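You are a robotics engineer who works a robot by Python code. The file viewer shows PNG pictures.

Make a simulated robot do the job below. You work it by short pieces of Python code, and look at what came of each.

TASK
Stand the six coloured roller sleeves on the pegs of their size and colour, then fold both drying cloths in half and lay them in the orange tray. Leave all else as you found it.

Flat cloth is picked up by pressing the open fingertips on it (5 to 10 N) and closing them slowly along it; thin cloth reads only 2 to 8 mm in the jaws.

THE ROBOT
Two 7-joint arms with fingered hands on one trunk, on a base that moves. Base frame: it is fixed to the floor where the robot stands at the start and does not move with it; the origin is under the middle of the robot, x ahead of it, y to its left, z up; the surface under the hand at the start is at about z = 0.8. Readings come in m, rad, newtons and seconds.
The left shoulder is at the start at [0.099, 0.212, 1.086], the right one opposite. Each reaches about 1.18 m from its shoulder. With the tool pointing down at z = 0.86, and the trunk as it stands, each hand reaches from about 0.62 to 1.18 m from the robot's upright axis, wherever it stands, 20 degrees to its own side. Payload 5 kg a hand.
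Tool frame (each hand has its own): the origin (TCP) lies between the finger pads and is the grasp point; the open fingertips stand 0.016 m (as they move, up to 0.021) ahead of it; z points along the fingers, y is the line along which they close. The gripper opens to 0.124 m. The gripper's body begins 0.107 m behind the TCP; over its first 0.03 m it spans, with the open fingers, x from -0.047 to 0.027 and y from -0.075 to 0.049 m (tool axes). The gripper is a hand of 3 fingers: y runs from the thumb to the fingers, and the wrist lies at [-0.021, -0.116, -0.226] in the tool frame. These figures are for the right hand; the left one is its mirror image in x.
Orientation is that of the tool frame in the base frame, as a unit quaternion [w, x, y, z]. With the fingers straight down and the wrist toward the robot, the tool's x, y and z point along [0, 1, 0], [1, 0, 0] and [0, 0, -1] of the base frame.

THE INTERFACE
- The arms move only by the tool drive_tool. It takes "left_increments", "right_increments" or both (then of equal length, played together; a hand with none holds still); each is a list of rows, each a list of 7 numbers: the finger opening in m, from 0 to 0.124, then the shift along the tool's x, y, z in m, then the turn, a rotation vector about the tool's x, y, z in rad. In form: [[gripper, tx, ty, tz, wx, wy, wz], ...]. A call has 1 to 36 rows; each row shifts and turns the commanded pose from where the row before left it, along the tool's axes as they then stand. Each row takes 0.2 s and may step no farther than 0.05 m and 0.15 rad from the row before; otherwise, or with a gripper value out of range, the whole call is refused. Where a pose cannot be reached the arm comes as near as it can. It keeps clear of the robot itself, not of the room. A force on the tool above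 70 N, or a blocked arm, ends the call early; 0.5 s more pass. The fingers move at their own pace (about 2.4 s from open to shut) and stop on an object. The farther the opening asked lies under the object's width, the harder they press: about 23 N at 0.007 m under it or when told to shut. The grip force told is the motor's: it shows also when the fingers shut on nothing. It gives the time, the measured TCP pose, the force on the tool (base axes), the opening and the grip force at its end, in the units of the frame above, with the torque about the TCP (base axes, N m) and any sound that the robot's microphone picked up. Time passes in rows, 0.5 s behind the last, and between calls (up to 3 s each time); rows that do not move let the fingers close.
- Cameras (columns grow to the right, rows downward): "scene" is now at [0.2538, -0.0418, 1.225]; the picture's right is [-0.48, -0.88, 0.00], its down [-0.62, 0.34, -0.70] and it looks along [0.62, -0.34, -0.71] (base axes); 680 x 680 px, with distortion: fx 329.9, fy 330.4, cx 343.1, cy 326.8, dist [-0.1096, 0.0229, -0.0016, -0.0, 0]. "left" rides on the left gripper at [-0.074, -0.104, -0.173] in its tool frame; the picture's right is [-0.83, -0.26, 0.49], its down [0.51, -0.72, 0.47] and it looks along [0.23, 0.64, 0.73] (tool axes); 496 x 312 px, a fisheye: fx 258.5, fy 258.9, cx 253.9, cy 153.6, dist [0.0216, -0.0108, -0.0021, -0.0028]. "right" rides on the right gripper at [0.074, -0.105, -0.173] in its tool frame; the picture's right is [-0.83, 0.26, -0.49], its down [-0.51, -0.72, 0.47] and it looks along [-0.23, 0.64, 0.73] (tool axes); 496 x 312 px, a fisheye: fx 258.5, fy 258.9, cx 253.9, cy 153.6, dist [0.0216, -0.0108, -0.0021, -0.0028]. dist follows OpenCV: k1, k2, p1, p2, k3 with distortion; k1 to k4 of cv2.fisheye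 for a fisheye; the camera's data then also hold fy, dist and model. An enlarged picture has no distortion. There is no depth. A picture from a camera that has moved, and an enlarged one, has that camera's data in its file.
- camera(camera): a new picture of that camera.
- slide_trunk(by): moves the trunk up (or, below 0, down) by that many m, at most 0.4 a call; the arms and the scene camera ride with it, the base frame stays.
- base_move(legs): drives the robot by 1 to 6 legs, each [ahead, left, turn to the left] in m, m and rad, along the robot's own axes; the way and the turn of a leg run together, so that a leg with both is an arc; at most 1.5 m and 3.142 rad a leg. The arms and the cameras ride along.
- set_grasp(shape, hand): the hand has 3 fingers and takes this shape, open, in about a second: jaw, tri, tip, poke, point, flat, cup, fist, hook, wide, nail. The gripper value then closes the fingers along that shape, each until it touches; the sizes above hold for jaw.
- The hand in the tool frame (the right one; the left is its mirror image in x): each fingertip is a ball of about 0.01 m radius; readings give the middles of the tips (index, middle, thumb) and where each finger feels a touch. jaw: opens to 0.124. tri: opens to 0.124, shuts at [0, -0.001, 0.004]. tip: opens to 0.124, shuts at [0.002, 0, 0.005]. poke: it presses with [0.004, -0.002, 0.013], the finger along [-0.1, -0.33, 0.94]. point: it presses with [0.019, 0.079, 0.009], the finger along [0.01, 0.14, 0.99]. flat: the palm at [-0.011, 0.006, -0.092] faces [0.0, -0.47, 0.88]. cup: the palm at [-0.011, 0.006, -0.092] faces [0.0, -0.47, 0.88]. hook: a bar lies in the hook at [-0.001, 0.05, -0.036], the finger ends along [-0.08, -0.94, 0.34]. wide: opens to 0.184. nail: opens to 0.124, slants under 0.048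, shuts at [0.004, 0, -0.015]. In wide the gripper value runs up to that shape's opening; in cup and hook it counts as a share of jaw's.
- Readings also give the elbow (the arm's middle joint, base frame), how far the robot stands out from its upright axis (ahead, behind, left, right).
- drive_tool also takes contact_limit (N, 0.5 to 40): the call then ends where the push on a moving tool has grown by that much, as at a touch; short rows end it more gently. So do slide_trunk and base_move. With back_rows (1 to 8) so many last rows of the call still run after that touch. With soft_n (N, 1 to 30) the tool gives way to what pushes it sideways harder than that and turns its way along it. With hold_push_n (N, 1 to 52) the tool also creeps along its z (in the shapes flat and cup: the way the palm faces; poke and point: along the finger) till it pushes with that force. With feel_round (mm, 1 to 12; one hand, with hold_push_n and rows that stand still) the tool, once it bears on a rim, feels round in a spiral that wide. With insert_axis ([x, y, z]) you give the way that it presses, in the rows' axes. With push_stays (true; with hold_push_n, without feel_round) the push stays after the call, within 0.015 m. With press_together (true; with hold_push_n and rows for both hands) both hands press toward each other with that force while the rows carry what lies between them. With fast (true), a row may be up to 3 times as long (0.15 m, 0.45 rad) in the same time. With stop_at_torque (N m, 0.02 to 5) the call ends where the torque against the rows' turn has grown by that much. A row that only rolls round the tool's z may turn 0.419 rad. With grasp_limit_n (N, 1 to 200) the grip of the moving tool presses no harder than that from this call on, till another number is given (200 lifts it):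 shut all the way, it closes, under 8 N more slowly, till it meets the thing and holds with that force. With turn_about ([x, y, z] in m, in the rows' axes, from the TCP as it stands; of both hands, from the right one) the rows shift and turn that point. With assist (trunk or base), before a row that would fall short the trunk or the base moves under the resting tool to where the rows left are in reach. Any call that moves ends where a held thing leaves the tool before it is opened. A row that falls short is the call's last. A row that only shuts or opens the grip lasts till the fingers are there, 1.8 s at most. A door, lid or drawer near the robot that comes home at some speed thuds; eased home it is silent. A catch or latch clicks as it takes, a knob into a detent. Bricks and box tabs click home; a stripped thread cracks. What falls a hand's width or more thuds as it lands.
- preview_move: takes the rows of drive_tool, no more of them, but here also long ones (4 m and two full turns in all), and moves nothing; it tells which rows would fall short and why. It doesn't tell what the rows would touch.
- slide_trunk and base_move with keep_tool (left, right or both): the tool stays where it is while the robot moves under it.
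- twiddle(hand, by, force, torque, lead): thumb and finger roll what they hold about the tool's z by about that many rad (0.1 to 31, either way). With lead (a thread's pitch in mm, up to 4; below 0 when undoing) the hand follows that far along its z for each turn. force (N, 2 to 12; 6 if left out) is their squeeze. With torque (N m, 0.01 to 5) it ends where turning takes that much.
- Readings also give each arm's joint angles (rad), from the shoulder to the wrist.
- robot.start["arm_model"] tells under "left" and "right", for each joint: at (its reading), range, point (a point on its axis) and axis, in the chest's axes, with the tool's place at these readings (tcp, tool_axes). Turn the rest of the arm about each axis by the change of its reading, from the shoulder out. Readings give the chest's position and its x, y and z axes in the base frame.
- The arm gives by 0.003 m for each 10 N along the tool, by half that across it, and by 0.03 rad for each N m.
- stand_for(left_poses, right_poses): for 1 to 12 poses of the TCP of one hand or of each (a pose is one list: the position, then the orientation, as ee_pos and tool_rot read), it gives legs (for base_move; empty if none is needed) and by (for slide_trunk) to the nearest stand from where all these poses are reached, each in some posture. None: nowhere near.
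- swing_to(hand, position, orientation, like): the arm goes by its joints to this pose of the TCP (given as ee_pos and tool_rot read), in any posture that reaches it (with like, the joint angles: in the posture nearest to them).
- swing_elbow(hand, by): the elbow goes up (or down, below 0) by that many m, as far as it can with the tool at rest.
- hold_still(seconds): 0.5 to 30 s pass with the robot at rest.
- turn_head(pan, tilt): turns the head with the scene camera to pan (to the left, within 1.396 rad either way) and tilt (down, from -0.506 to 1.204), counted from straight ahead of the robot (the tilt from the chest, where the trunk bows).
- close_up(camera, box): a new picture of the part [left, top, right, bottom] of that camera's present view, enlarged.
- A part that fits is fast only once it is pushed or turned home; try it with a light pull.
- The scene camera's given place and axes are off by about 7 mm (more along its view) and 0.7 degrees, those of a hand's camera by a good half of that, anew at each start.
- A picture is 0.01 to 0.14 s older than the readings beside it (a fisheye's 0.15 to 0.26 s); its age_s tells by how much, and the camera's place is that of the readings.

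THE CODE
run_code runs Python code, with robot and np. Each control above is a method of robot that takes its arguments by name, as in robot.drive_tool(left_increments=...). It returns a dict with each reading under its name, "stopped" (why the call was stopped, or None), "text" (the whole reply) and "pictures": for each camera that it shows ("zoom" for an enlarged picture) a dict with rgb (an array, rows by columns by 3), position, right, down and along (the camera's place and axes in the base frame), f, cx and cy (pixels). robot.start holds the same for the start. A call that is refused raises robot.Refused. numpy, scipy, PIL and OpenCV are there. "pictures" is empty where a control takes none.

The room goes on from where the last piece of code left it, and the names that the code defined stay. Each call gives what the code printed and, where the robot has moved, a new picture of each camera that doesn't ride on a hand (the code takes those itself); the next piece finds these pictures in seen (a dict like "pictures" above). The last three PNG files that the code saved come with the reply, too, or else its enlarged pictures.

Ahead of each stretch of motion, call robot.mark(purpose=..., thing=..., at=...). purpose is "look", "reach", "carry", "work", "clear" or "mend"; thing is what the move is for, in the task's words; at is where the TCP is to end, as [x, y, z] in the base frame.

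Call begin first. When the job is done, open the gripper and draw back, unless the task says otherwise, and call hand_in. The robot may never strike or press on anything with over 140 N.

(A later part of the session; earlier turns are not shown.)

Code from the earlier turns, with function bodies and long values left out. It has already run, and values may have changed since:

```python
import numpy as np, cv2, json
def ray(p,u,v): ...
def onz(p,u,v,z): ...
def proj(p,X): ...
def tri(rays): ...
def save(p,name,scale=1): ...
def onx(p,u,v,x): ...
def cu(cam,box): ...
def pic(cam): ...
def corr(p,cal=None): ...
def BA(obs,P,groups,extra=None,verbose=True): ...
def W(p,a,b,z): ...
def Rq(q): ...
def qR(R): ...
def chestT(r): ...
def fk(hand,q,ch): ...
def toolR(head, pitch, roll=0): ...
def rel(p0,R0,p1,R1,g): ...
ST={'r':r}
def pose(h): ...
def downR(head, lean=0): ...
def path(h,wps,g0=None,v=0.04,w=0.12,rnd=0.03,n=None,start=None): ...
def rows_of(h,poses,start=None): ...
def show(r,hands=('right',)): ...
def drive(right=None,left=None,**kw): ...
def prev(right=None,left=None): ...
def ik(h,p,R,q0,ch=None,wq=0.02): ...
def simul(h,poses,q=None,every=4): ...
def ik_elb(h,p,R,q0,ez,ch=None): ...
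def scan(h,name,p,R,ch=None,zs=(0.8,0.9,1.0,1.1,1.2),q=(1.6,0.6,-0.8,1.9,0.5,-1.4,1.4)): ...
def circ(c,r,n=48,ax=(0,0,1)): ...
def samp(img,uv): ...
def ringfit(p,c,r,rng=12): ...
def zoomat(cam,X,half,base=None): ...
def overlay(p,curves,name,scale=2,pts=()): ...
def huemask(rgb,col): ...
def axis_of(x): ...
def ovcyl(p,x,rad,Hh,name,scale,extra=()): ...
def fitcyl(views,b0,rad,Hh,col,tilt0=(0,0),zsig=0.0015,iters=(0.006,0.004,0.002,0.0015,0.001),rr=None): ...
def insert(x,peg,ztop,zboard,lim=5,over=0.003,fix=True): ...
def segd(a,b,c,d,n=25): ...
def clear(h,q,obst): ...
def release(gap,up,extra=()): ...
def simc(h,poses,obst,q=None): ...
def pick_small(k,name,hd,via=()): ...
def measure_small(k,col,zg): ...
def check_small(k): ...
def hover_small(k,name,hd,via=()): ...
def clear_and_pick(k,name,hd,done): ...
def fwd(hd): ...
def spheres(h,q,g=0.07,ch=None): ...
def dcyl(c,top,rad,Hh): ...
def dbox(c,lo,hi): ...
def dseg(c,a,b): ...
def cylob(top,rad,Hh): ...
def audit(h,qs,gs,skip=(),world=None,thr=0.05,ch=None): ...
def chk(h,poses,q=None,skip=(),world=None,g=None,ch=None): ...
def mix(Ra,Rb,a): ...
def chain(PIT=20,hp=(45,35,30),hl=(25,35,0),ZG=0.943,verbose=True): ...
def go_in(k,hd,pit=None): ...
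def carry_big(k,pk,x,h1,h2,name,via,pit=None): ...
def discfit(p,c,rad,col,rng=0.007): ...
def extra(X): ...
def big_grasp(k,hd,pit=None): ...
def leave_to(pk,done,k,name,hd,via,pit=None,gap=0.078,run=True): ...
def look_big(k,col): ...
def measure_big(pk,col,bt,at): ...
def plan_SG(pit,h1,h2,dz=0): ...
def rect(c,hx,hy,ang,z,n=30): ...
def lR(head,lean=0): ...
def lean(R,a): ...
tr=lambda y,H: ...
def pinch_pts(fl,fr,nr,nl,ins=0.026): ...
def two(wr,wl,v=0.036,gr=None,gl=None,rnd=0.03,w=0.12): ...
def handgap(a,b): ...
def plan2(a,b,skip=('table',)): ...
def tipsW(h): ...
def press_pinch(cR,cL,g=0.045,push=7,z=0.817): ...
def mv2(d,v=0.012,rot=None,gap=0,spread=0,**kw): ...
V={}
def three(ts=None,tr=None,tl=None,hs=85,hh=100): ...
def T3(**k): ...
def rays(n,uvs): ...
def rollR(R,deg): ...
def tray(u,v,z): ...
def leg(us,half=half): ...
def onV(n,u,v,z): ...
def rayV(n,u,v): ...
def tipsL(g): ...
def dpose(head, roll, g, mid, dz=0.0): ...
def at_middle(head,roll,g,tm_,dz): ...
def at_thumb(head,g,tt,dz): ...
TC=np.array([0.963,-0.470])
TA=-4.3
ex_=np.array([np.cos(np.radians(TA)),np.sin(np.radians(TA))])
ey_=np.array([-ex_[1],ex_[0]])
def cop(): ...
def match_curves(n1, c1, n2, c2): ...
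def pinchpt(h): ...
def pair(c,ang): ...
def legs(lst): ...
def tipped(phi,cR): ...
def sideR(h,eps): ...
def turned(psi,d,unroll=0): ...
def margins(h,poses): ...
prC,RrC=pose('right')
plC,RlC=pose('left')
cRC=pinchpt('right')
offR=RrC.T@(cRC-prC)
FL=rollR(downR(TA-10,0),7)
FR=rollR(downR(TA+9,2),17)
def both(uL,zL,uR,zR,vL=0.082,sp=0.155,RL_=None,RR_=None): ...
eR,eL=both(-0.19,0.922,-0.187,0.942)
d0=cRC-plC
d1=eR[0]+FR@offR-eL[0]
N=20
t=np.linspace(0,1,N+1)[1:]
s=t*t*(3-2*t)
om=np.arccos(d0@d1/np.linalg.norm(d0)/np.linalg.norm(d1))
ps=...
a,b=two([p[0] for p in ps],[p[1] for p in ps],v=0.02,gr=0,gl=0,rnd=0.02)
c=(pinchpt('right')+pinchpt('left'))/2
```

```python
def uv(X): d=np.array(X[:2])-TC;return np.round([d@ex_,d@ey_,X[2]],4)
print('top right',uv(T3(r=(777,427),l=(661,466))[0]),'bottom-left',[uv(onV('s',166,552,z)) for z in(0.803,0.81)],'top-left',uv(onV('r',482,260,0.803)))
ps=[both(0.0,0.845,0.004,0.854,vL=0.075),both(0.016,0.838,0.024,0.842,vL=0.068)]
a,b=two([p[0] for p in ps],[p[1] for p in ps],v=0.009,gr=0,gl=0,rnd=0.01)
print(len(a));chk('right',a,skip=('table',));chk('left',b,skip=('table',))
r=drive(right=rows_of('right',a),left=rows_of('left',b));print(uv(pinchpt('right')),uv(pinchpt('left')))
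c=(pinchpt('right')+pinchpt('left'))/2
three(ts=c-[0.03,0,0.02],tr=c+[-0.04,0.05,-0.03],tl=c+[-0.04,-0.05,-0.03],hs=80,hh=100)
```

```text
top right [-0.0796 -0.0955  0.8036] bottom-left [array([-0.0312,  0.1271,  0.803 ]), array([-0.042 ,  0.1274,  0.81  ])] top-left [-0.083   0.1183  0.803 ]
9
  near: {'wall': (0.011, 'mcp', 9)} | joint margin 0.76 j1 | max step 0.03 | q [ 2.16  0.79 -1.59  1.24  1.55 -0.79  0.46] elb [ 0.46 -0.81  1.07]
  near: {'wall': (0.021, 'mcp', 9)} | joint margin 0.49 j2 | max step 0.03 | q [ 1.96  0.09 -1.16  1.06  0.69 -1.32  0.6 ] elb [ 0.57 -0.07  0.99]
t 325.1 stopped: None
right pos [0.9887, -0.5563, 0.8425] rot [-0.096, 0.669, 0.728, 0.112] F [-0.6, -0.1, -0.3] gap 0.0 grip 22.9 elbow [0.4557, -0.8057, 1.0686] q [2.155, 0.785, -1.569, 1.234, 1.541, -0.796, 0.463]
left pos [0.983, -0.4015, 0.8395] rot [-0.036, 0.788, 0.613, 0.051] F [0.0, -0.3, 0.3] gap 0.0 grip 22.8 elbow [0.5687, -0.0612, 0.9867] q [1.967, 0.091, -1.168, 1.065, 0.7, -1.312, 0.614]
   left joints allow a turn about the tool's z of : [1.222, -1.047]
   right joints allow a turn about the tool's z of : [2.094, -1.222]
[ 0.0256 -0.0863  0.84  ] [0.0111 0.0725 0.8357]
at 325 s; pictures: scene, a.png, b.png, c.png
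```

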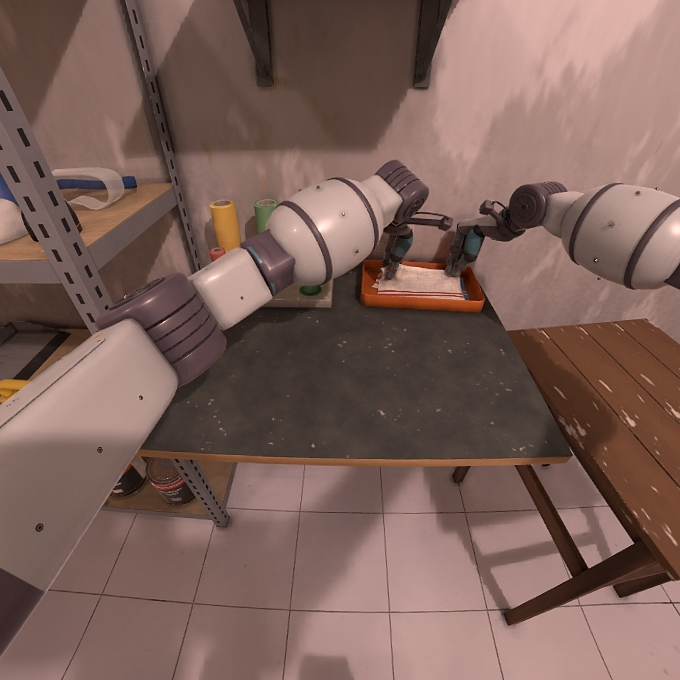

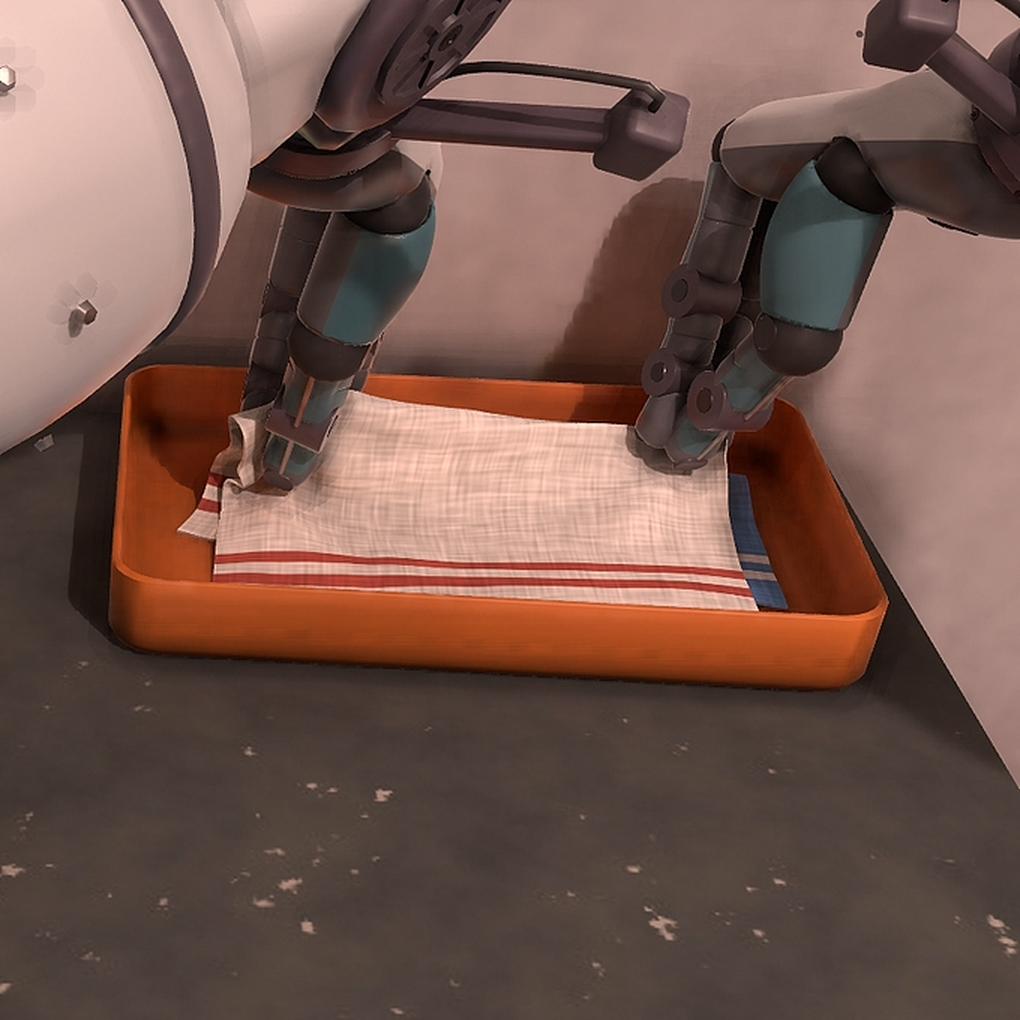

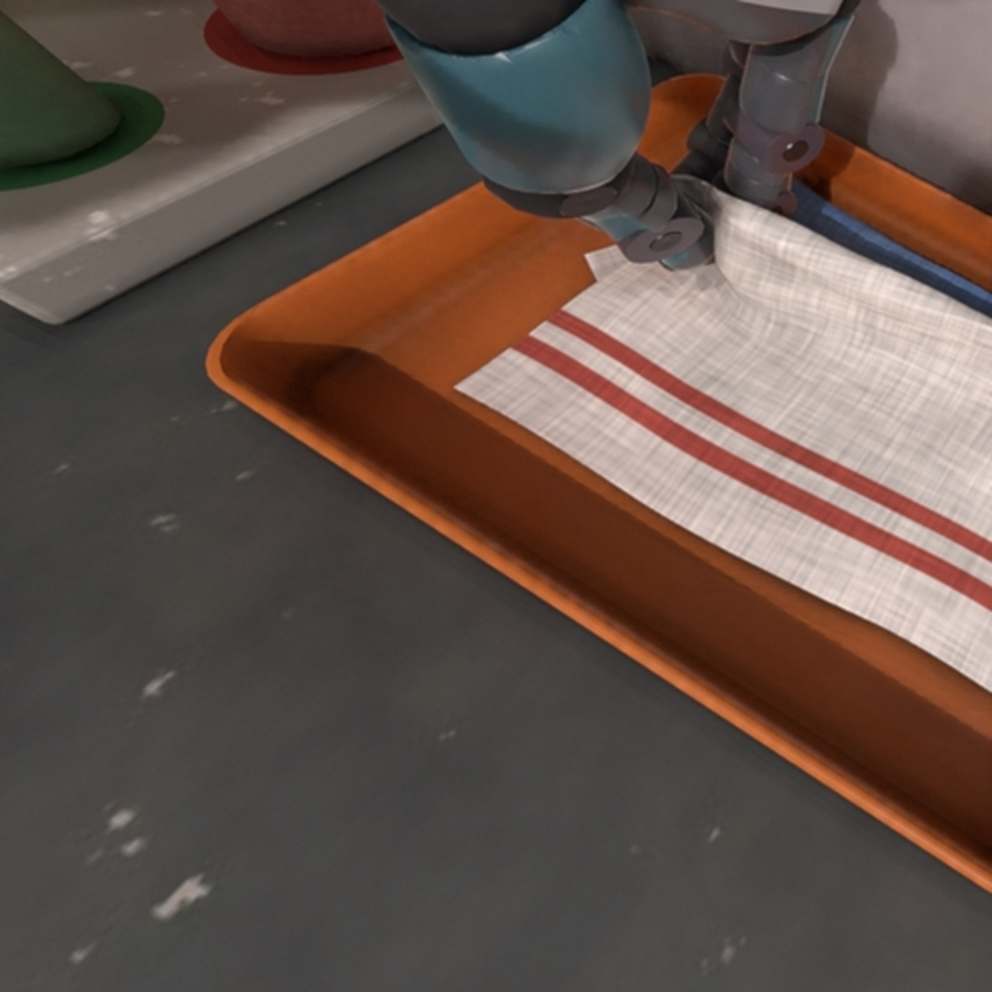

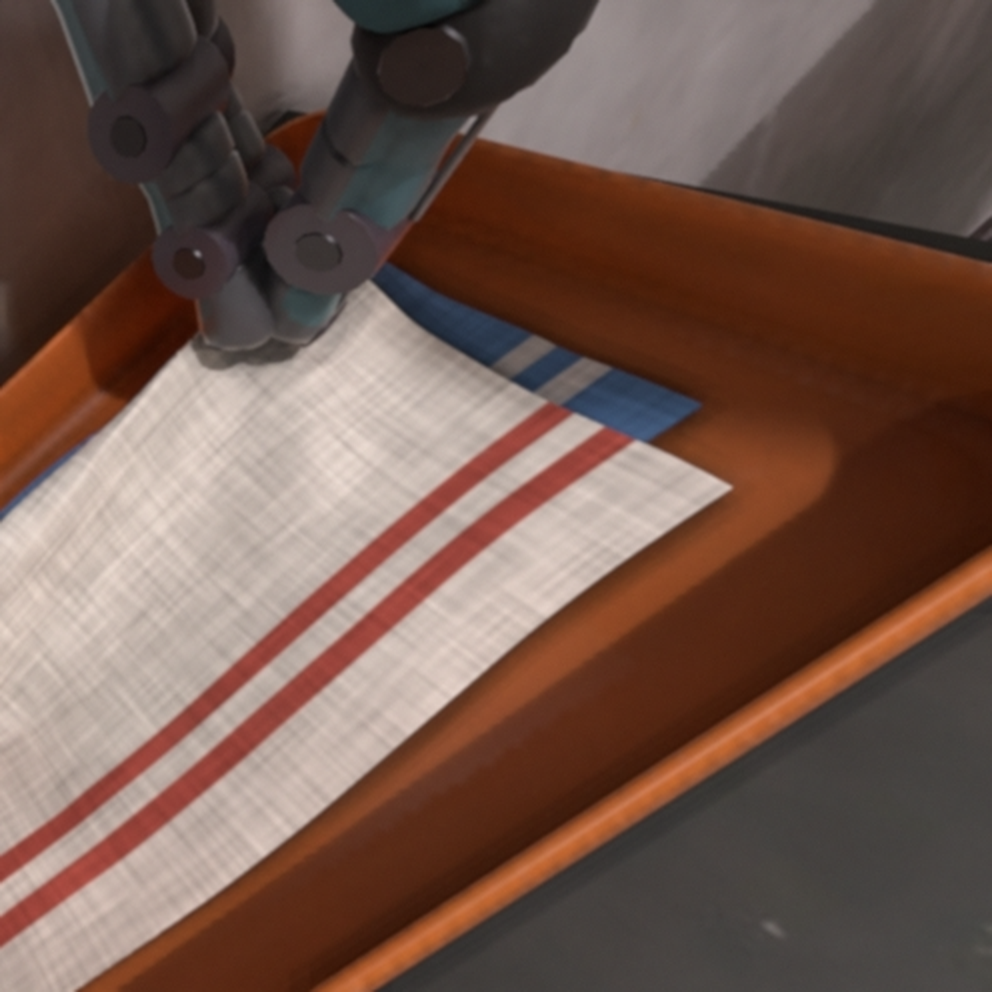

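```python
print('top-left',uv(onV('r',454,387,0.803)),'bottom-left',uv(T3(s=(176,530),r=(585,254))[0]),T3(s=(176,530),r=(585,254))[1],'top-right',uv(onV('l',733,488,0.804)),'blue right',uv(onV('l',701,405,0.804)))
print([uv(t) for t in tipsW('left')],[uv(t) for t in tipsW('right')])
z=zoomat('scene',tray(0.0,0.095,0.82),28);save(z,'a.png',1.5)
```

```text
top-left [-0.0615  0.1041  0.803 ] bottom-left [-0.0052  0.1164  0.8028] [0.5 0.5] top-right [-0.0586 -0.1071  0.804 ] blue right [-0.043  -0.1197  0.804 ]
[array([0.0172, 0.0613, 0.8331]), array([0.0199, 0.085 , 0.8376]), array([0.0036, 0.0719, 0.836 ])] [array([ 0.0259, -0.0758,  0.8429]), array([ 0.0341, -0.097 ,  0.8347]), array([ 0.0211, -0.0862,  0.8413])]
at 325 s; pictures: a.png
```

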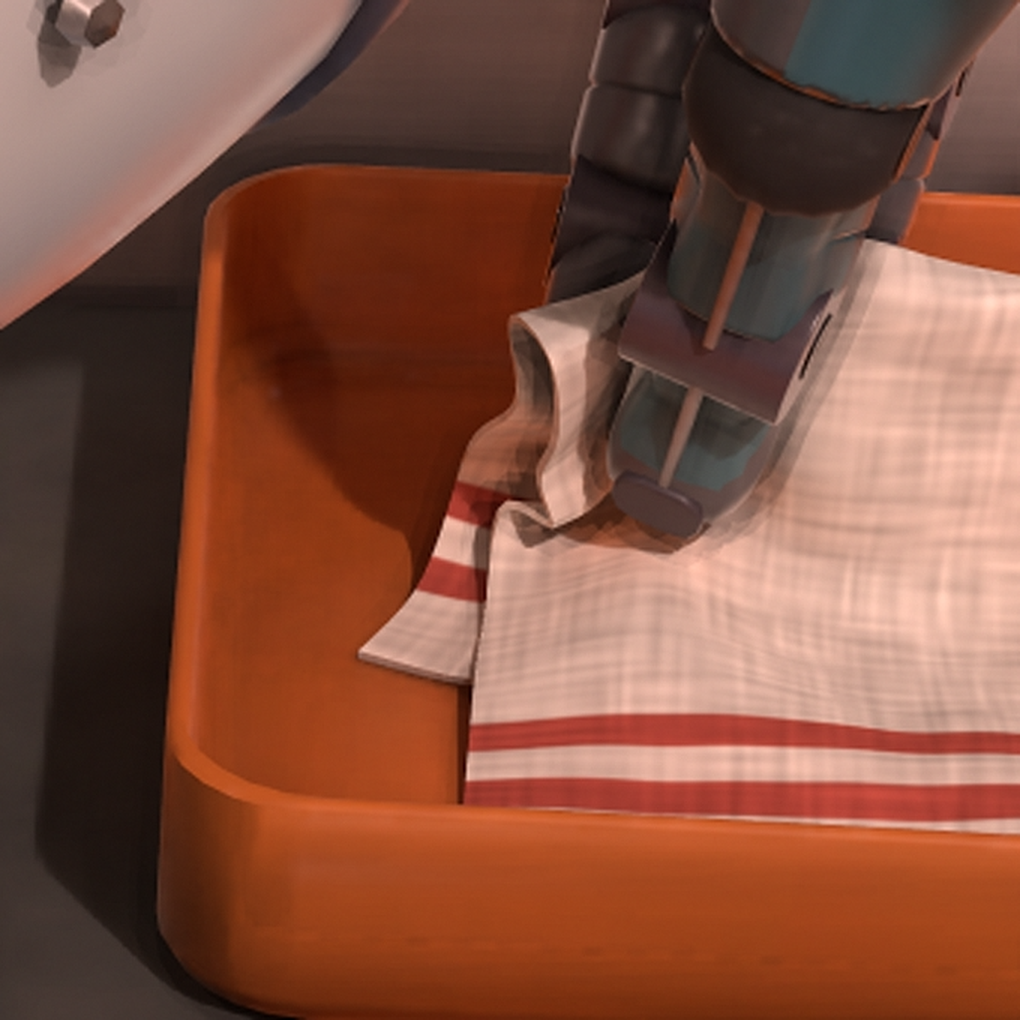

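```python
eR,eL=both(0.001,0.830,0.020,0.840,vL=0.066)
a,b=two([eR],[eL],v=0.006,gr=0,gl=0)
r=drive(right=rows_of('right',a),left=rows_of('left',b));print(uv(pinchpt('right')),uv(pinchpt('left')))
c=(pinchpt('right')+pinchpt('left'))/2
three(ts=tray(0,0.07,0.82),tr=c+[-0.04,0.07,-0.03],tl=c+[-0.04,-0.05,-0.03],hs=45,hh=70)
```

```text
t 326.6 stopped: None
right pos [0.9833, -0.5581, 0.8439] rot [-0.1, 0.666, 0.73, 0.115] F [-0.9, -0.3, -0.7] gap 0.0 grip 23.3 elbow [0.4522, -0.8128, 1.0709] q [2.152, 0.798, -1.576, 1.246, 1.559, -0.785, 0.452]
left pos [0.9692, -0.4059, 0.8275] rot [-0.038, 0.788, 0.613, 0.046] F [-0.7, -0.2, 0.4] gap 0.0 grip 23.2 elbow [0.5663, -0.0565, 0.9799] q [1.943, 0.101, -1.173, 1.108, 0.689, -1.326, 0.641]
   left joints allow a turn about the tool's z of : [1.222, -0.873]
   right joints allow a turn about the tool's z of : [2.094, -1.222]
[ 0.0203 -0.0885  0.8414] [-0.0024  0.0671  0.8237]
at 327 s; pictures: scene, a.png, b.png, c.png
```

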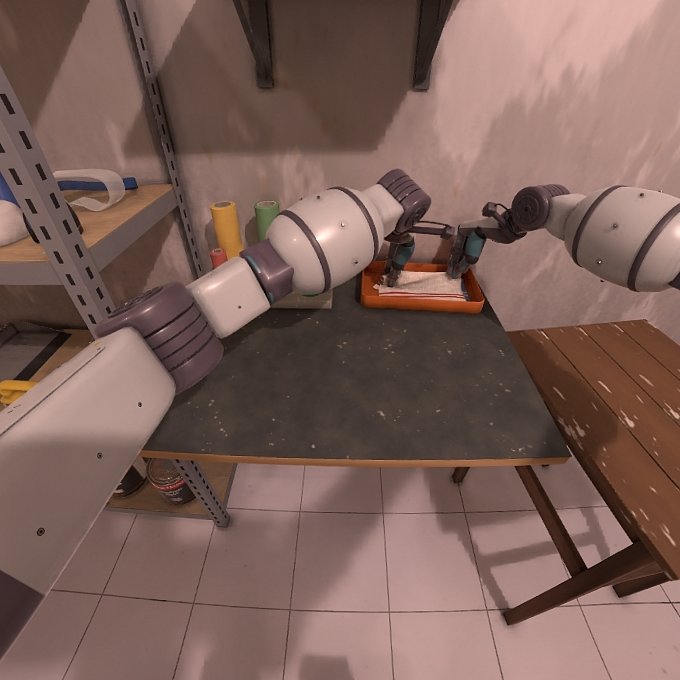

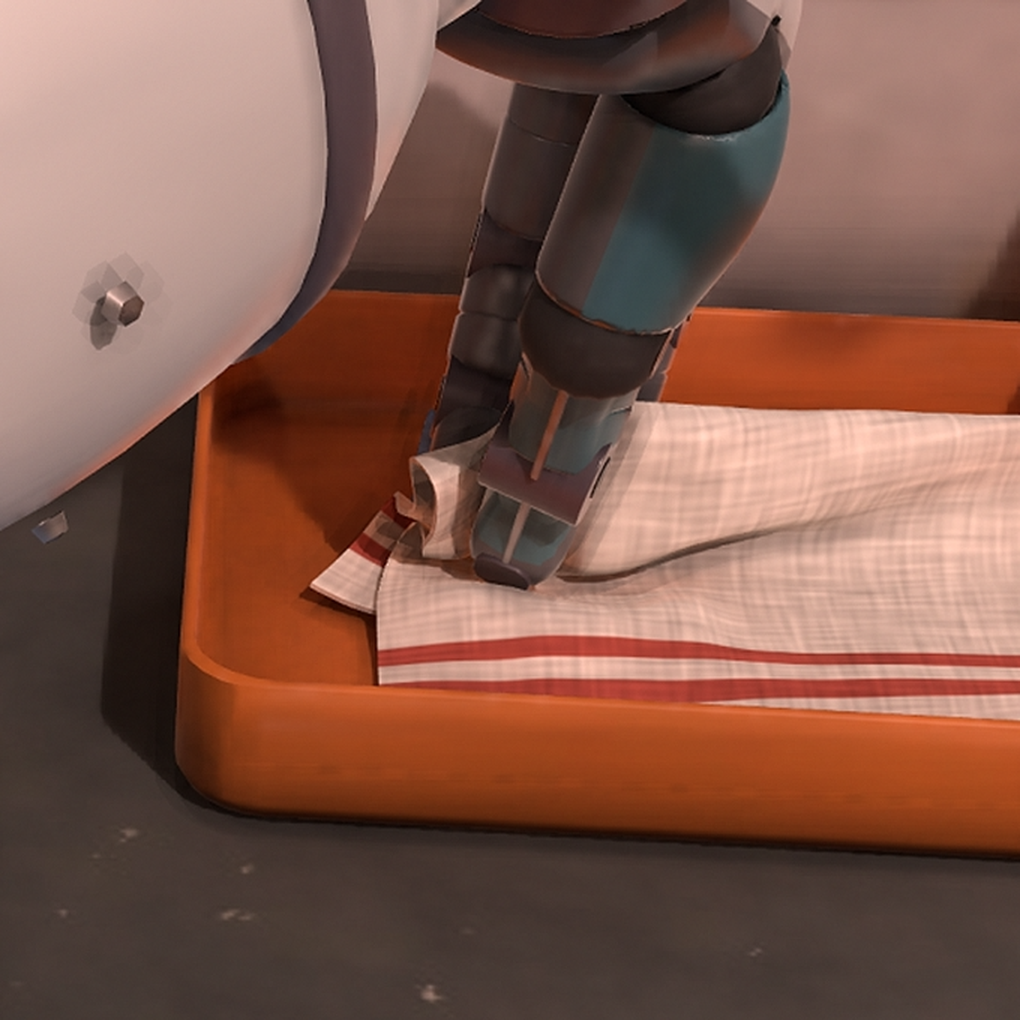

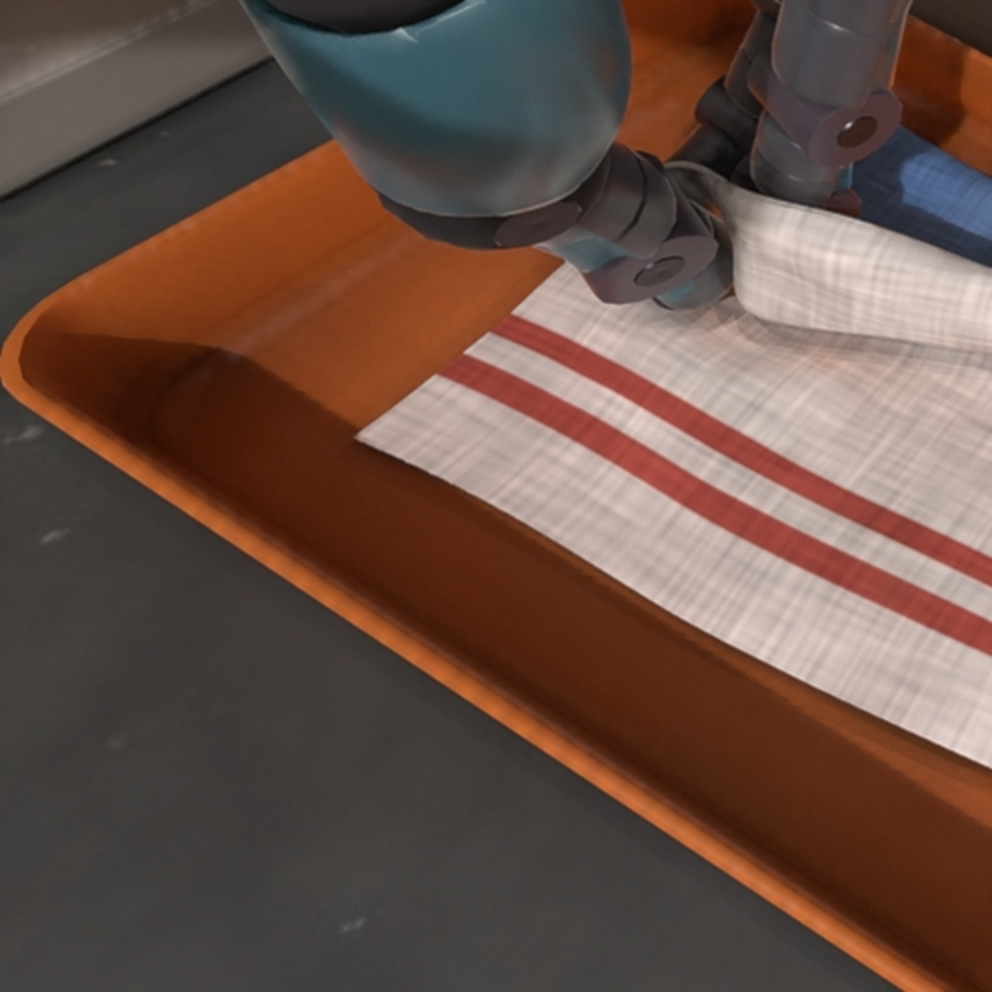

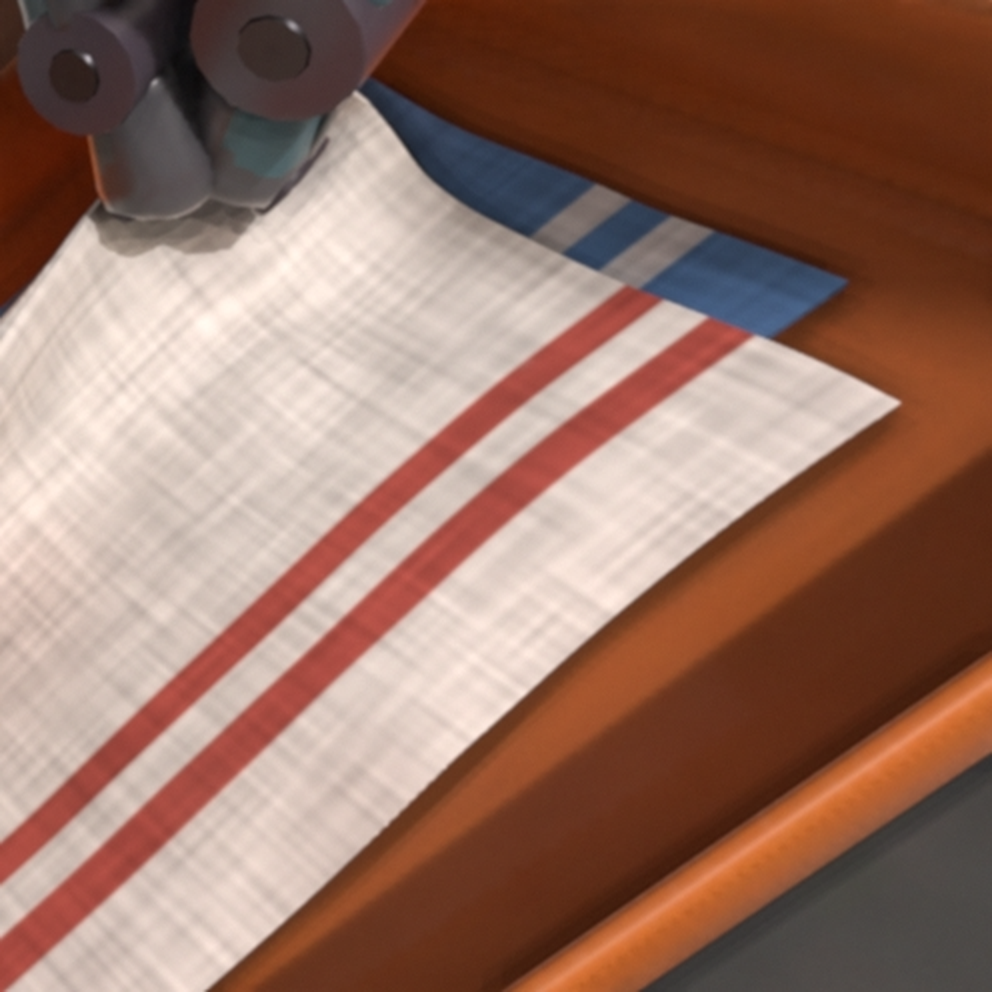

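```python
eR,eL=both(0.020,0.835,0.022,0.840,vL=0.066)
a,b=two([eR],[eL],v=0.007,gr=0,gl=0);chk('left',b,skip=('table',),g=0.032)
r=drive(right=rows_of('right',a),left=rows_of('left',b));print(uv(pinchpt('right')),uv(pinchpt('left')))
three(ts=tray(0,0.07,0.82),tr=tray(0.0,0.06,0.82),tl=tray(0,-0.03,0.82),hs=45,hh=80)
```

```text
near: {'wall': (0.018, 'mcp', 5)} | joint margin 0.48 j2 | max step 0.02 | q [ 1.96  0.08 -1.17  1.04  0.7  -1.3   0.61] elb [ 0.57 -0.07  0.99]
t 328.2 stopped: None
right pos [0.9836, -0.5601, 0.8428] rot [-0.096, 0.669, 0.728, 0.113] F [-0.6, 0.1, 0.8] gap 0.0 grip 22.8 elbow [0.4564, -0.8157, 1.0727] q [2.155, 0.796, -1.581, 1.246, 1.541, -0.785, 0.469]
left pos [0.9875, -0.4057, 0.8362] rot [-0.038, 0.788, 0.613, 0.046] F [-0.1, 0.3, 0.3] gap 0.0 grip 23.2 elbow [0.5676, -0.0708, 0.9891] q [1.963, 0.072, -1.161, 1.025, 0.7, -1.302, 0.597]
   left joints allow a turn about the tool's z of : [1.047, -1.047]
   right joints allow a turn about the tool's z of : [2.094, -1.222]
[ 0.0208 -0.0905  0.8403] [0.0159 0.0687 0.8324]
at 328 s; pictures: scene, a.png, b.png, c.png
```

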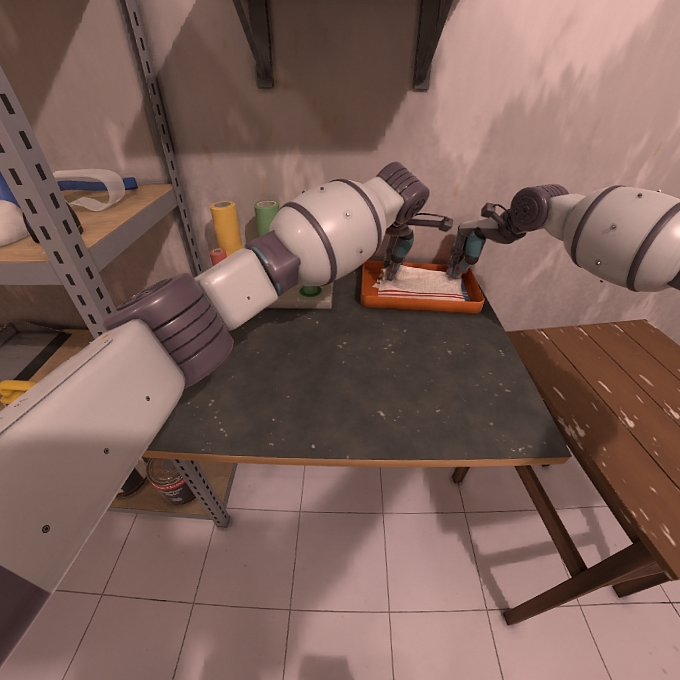

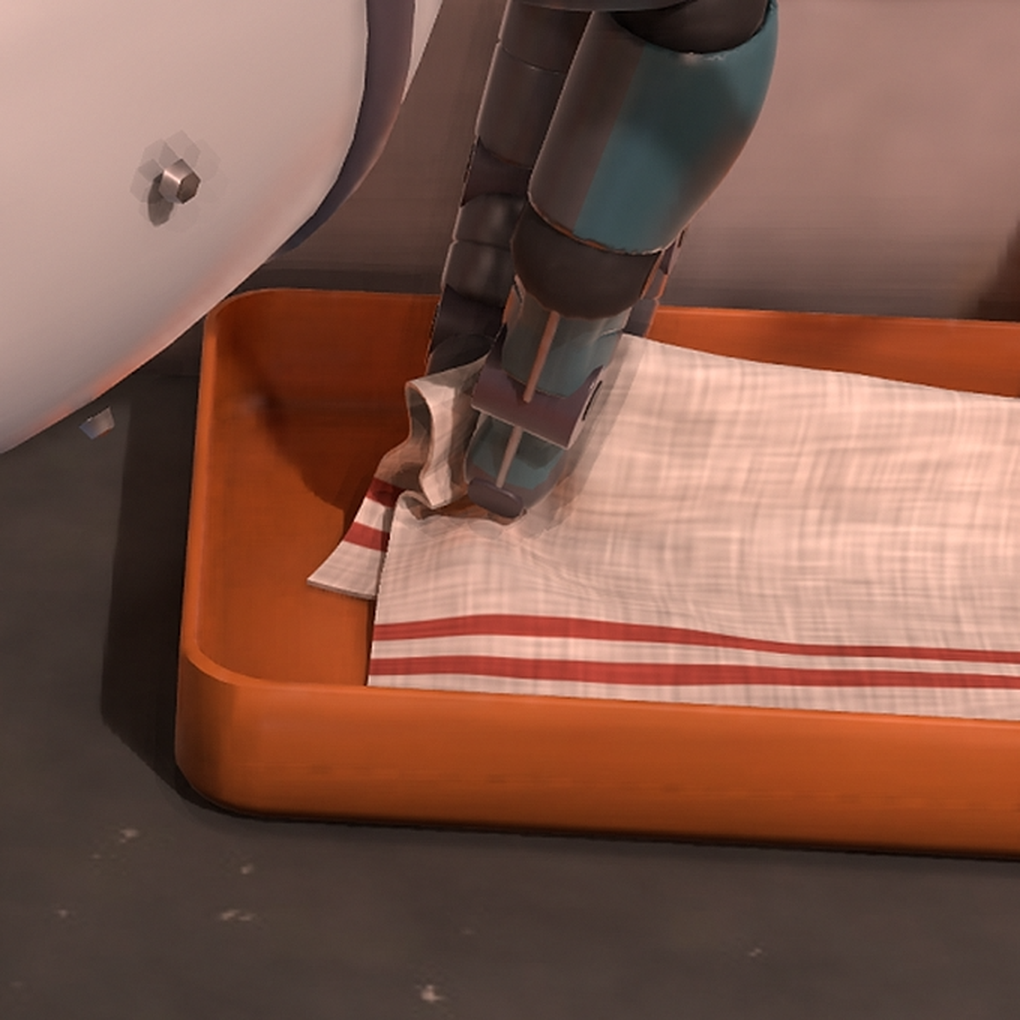

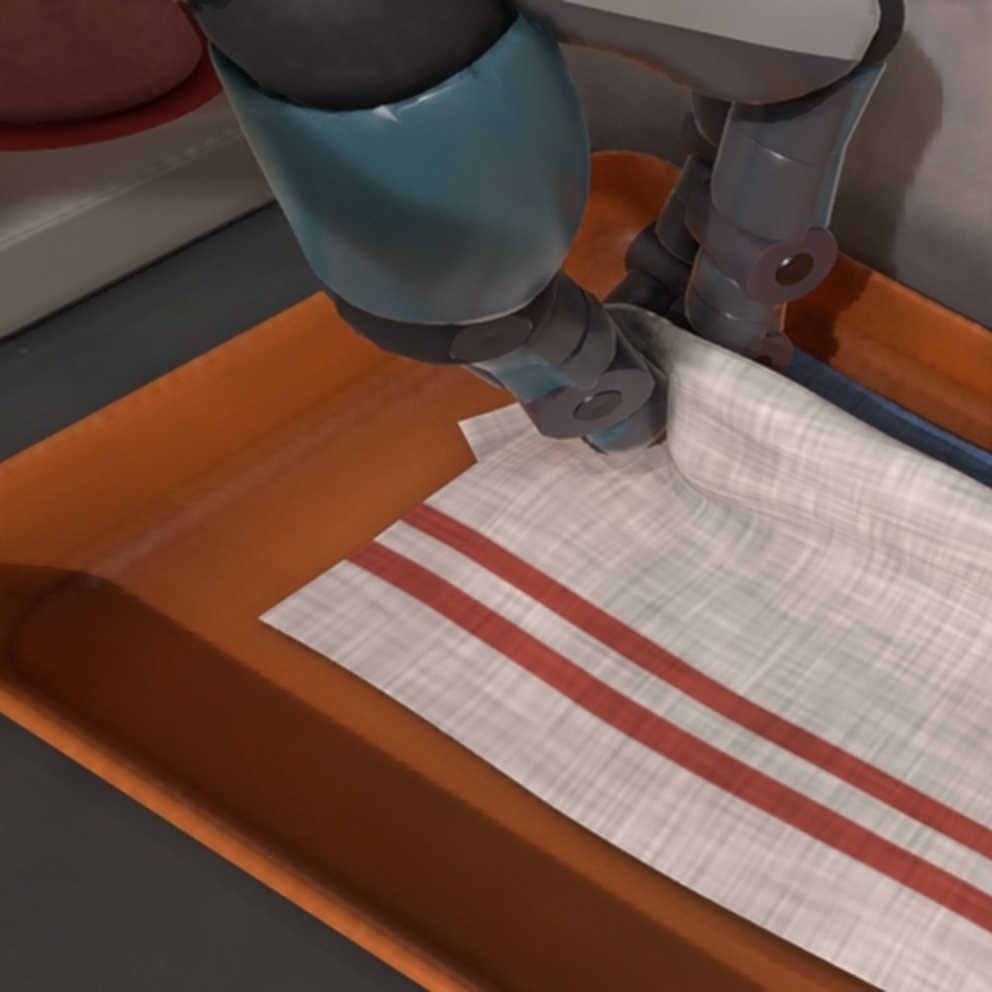

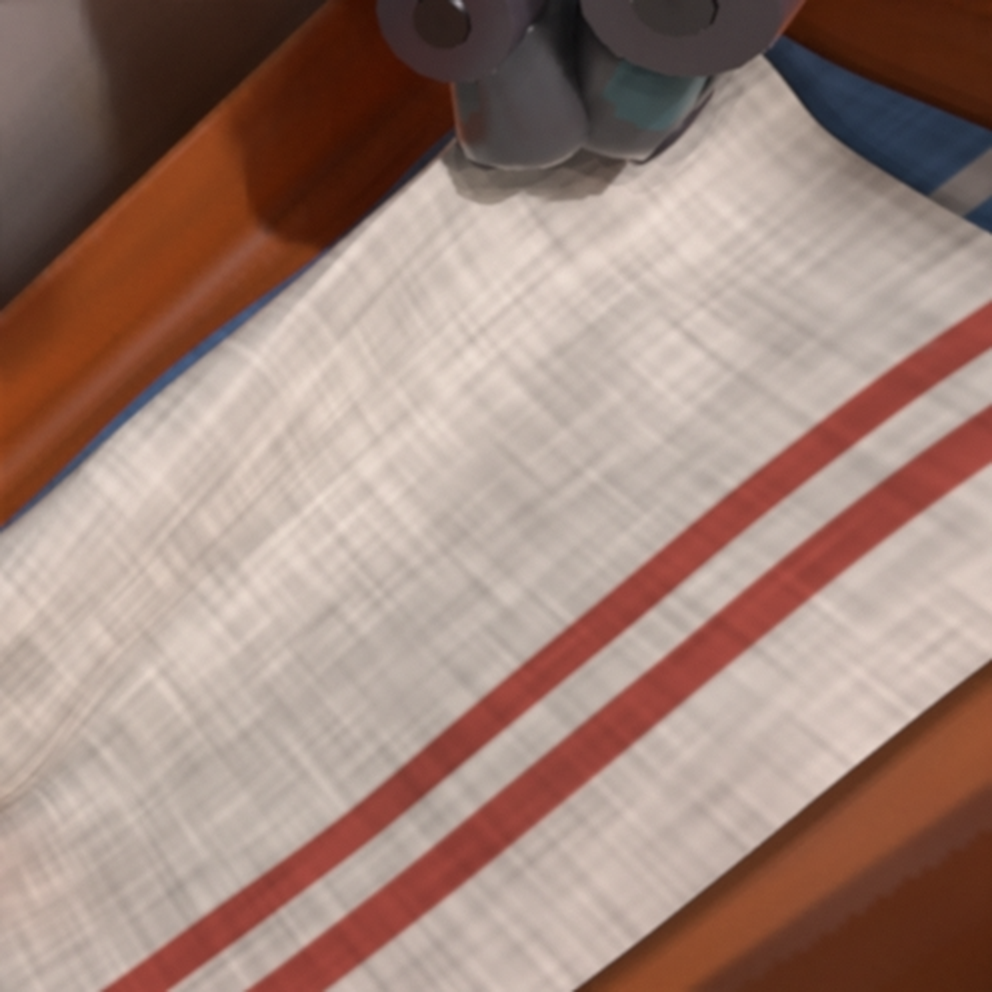

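```python
pl_,Rl_=pose('left');g=0.028
R2=rollR(downR(TA-14,6),3)
b=[(pl_,Rl_,g)]*3+path('left',[(pl_+[0.002,0,0.02],mix(Rl_,R2,0.5),g),(pl_+[0.0,0.004,0.045],R2,g)],g0=g,n=6,rnd=0.005)
chk('left',b,skip=('table',))
robot.mark(purpose="clear",thing="white drying cloth",at=np.round(b[-1][0],3).tolist())
r=drive(left=rows_of('left',b))
three(ts=tray(0,0.06,0.82),tr=tray(0.0,0.07,0.82),tl=tray(0,0.05,0.81),hs=50,hh=85)
```

```text
near: {'wall': (0.015, 'mcp', 0)} | joint margin 0.47 j2 | max step 0.03 | q [ 1.95  0.15 -1.11  1.17  0.72 -1.24  0.59] elb [ 0.57 -0.03  0.99]
t 331.3 stopped: None
left pos [0.9867, -0.4017, 0.881] rot [0.025, 0.809, 0.584, 0.055] F [-0.1, -0.2, -0.2] gap 0.0284 grip 0.0 elbow [0.5674, -0.0311, 0.9909] q [1.969, 0.152, -1.124, 1.159, 0.728, -1.234, 0.583]
   left joints allow a turn about the tool's z of : [1.222, -1.571]
at 331 s; pictures: scene, a.png, b.png, c.png
```

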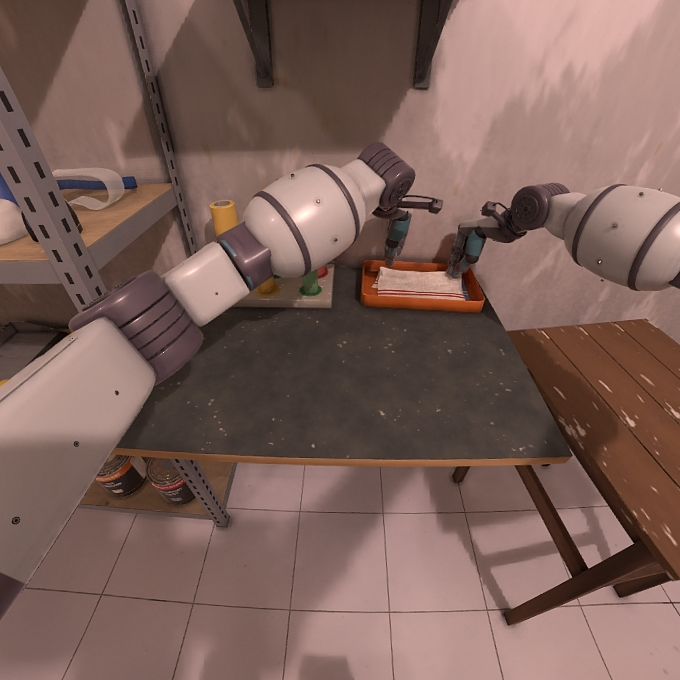

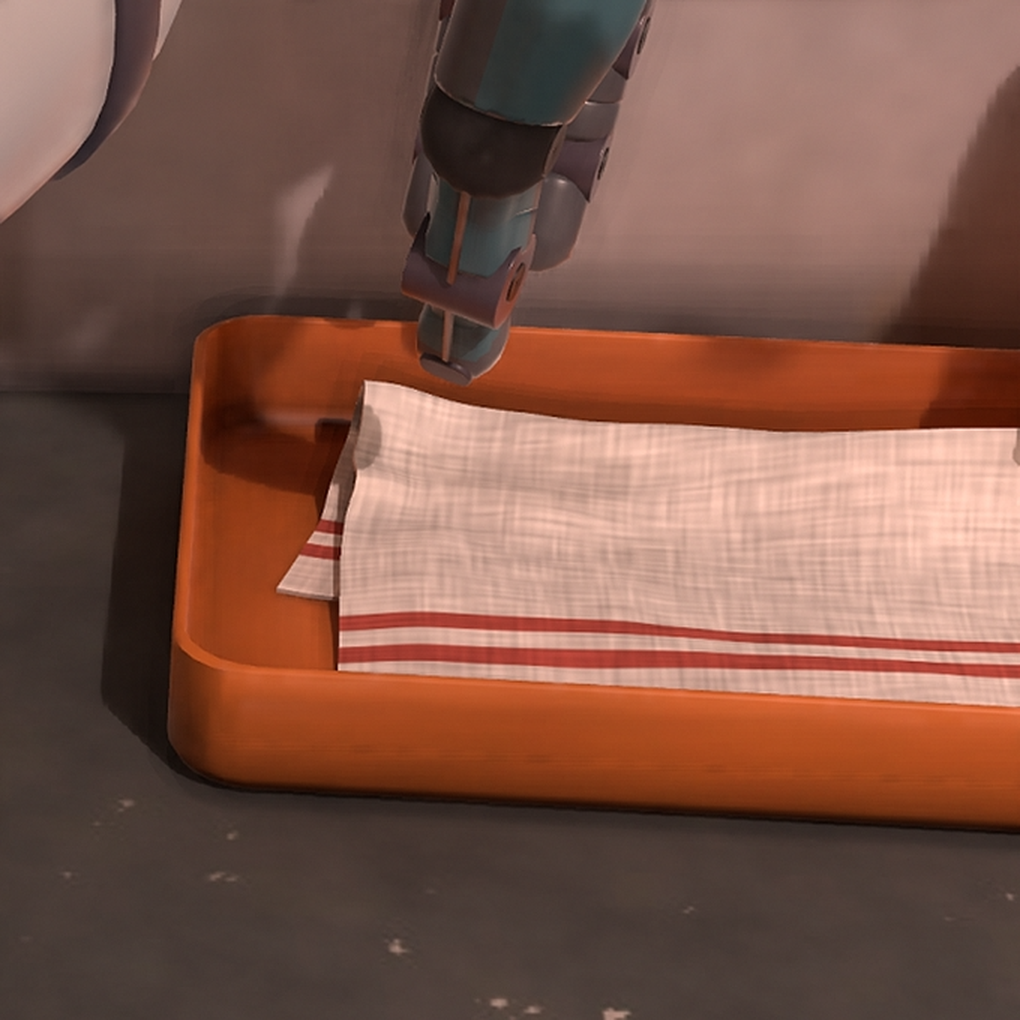

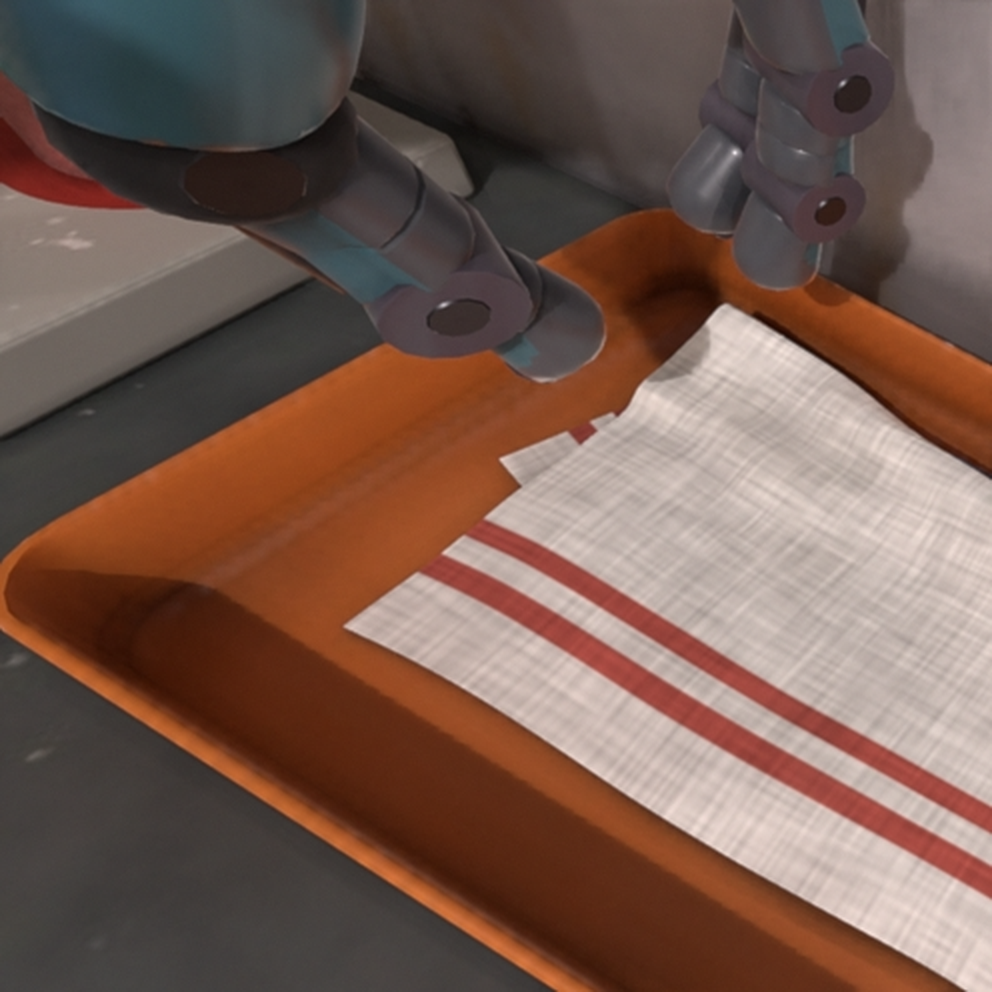

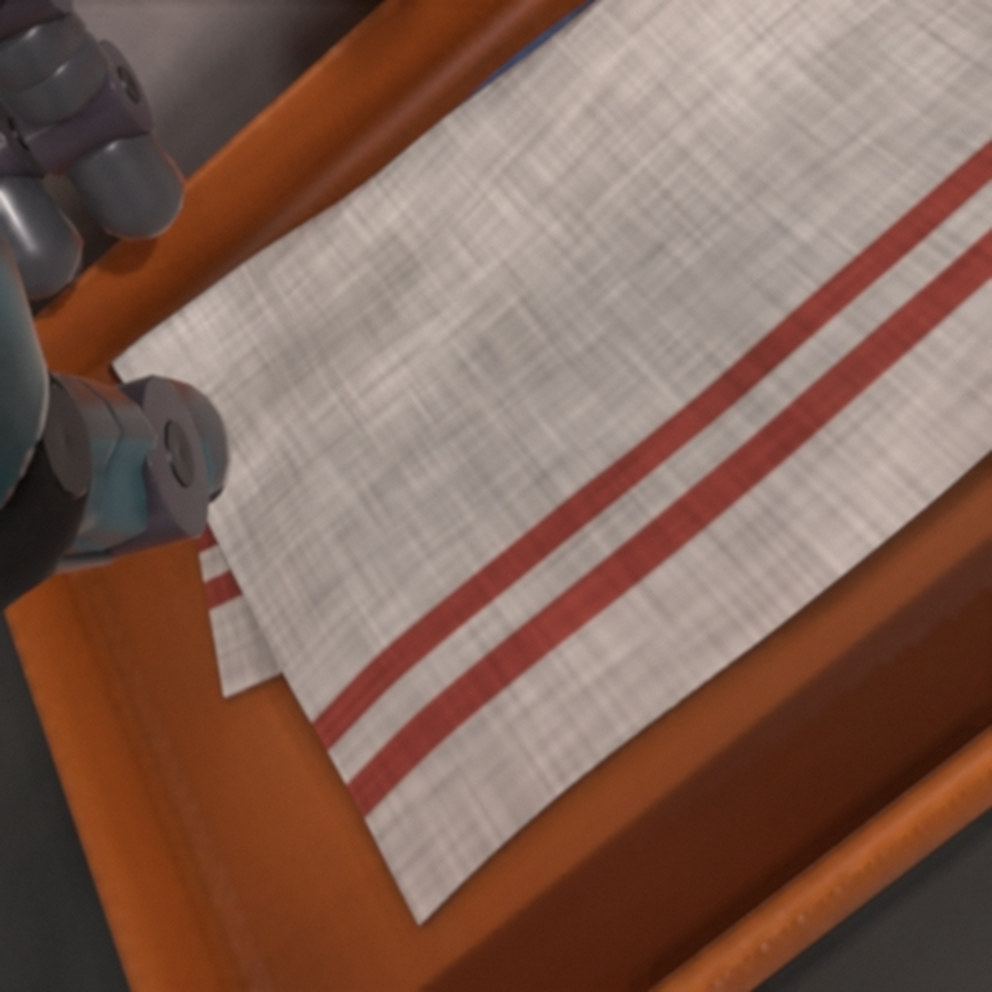

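```python
print(pose('left')); print(pose('right'))
print(ST['r']['text'][:2500])
```

```text
(array([ 0.9867, -0.4017,  0.881 ]), array([[ 0.3113,  0.9429,  0.1183],
       [ 0.9484, -0.3161,  0.0238],
       [ 0.0598,  0.1048, -0.9927]]))
(array([ 0.9835, -0.5601,  0.8432]), array([[-0.0846,  0.9964,  0.0116],
       [ 0.953 ,  0.0775,  0.2929],
       [ 0.2909,  0.0359, -0.9561]]))
clock: 331.3
left_ee_pos: [0.9867, -0.4017, 0.881]
left_tool_rot: [0.025, 0.809, 0.584, 0.055]
left_wrist_force: [-0.1, -0.2, -0.2]
left_ft_torque: [0.03, 0.02, -0.02]
left_finger_gap: 0.0284
left_finger_force: 0.0
left_shape: jaw
left_fingertips: [[-0.0088, 0.0242, 0.0052], [0.0166, 0.0248, 0.0046], [-0.0009, -0.0247, 0.0029]]
left_joint angles: [1.969, 0.152, -1.124, 1.159, 0.728, -1.234, 0.583]
left_elbow: [0.5674, -0.0311, 0.9909]
right_ee_pos: [0.9835, -0.5601, 0.8432]
right_tool_rot: [-0.096, 0.67, 0.728, 0.113]
right_wrist_force: [-1.1, 0.1, 0.4]
right_ft_torque: [-0.02, 0.01, -0.01]
right_finger_gap: 0.0
right_finger_force: 23.1
right_shape: jaw
right_fingertips: [[0.009, -0.0048, 0.0021], [-0.0147, -0.0003, 0.0037], [-0.0006, -0.0112, 0.0007]]
right_joint angles: [2.159, 0.798, -1.581, 1.25, 1.541, -0.789, 0.469]
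right_elbow: [0.454, -0.8131, 1.0703]
left joints allow a turn about the tool's z of: [1.222, -1.571]
trunk travel left (down, up): [-0.275, 0.289]
robot x, y, heading: [-0.0008, -0.2815, -0.006]
stands out: [1.062, 0.297, 0.347, 0.606]
chest position: [0.0819, -0.2814, 1.0991]
chest axes: [[0.8073, -0.0044, -0.5901], [0.0054, 1.0, -0.0001], [0.5901, -0.0031, 0.8073]]
head pan, tilt: [0.0, 0.682]
at 331 s; pictures: none, as the robot has not moved
```

```python
three(tray(0,0.04,0.815),tray(0,0.08,0.815),tray(-0.01,0.06,0.815),hs=70,hh=75)
print(T3(r=(343,627),l=(421,924)))
for n in V: print(n,V[n]['rgb'].shape, V[n]['position'])
```

```text
(array([ 0.9189, -0.3608,  0.801 ]), array([2., 2.]))
s (680, 680, 3) [ 0.2691 -0.2827  1.2345]
r (496, 496, 3) [ 0.871  -0.5481  1.0284]
l (496, 496, 3) [ 0.8462 -0.443   1.0379]
s2 (680, 680, 3) [ 0.2698 -0.2828  1.2324]
at 331 s; pictures: a.png, b.png, c.png
```

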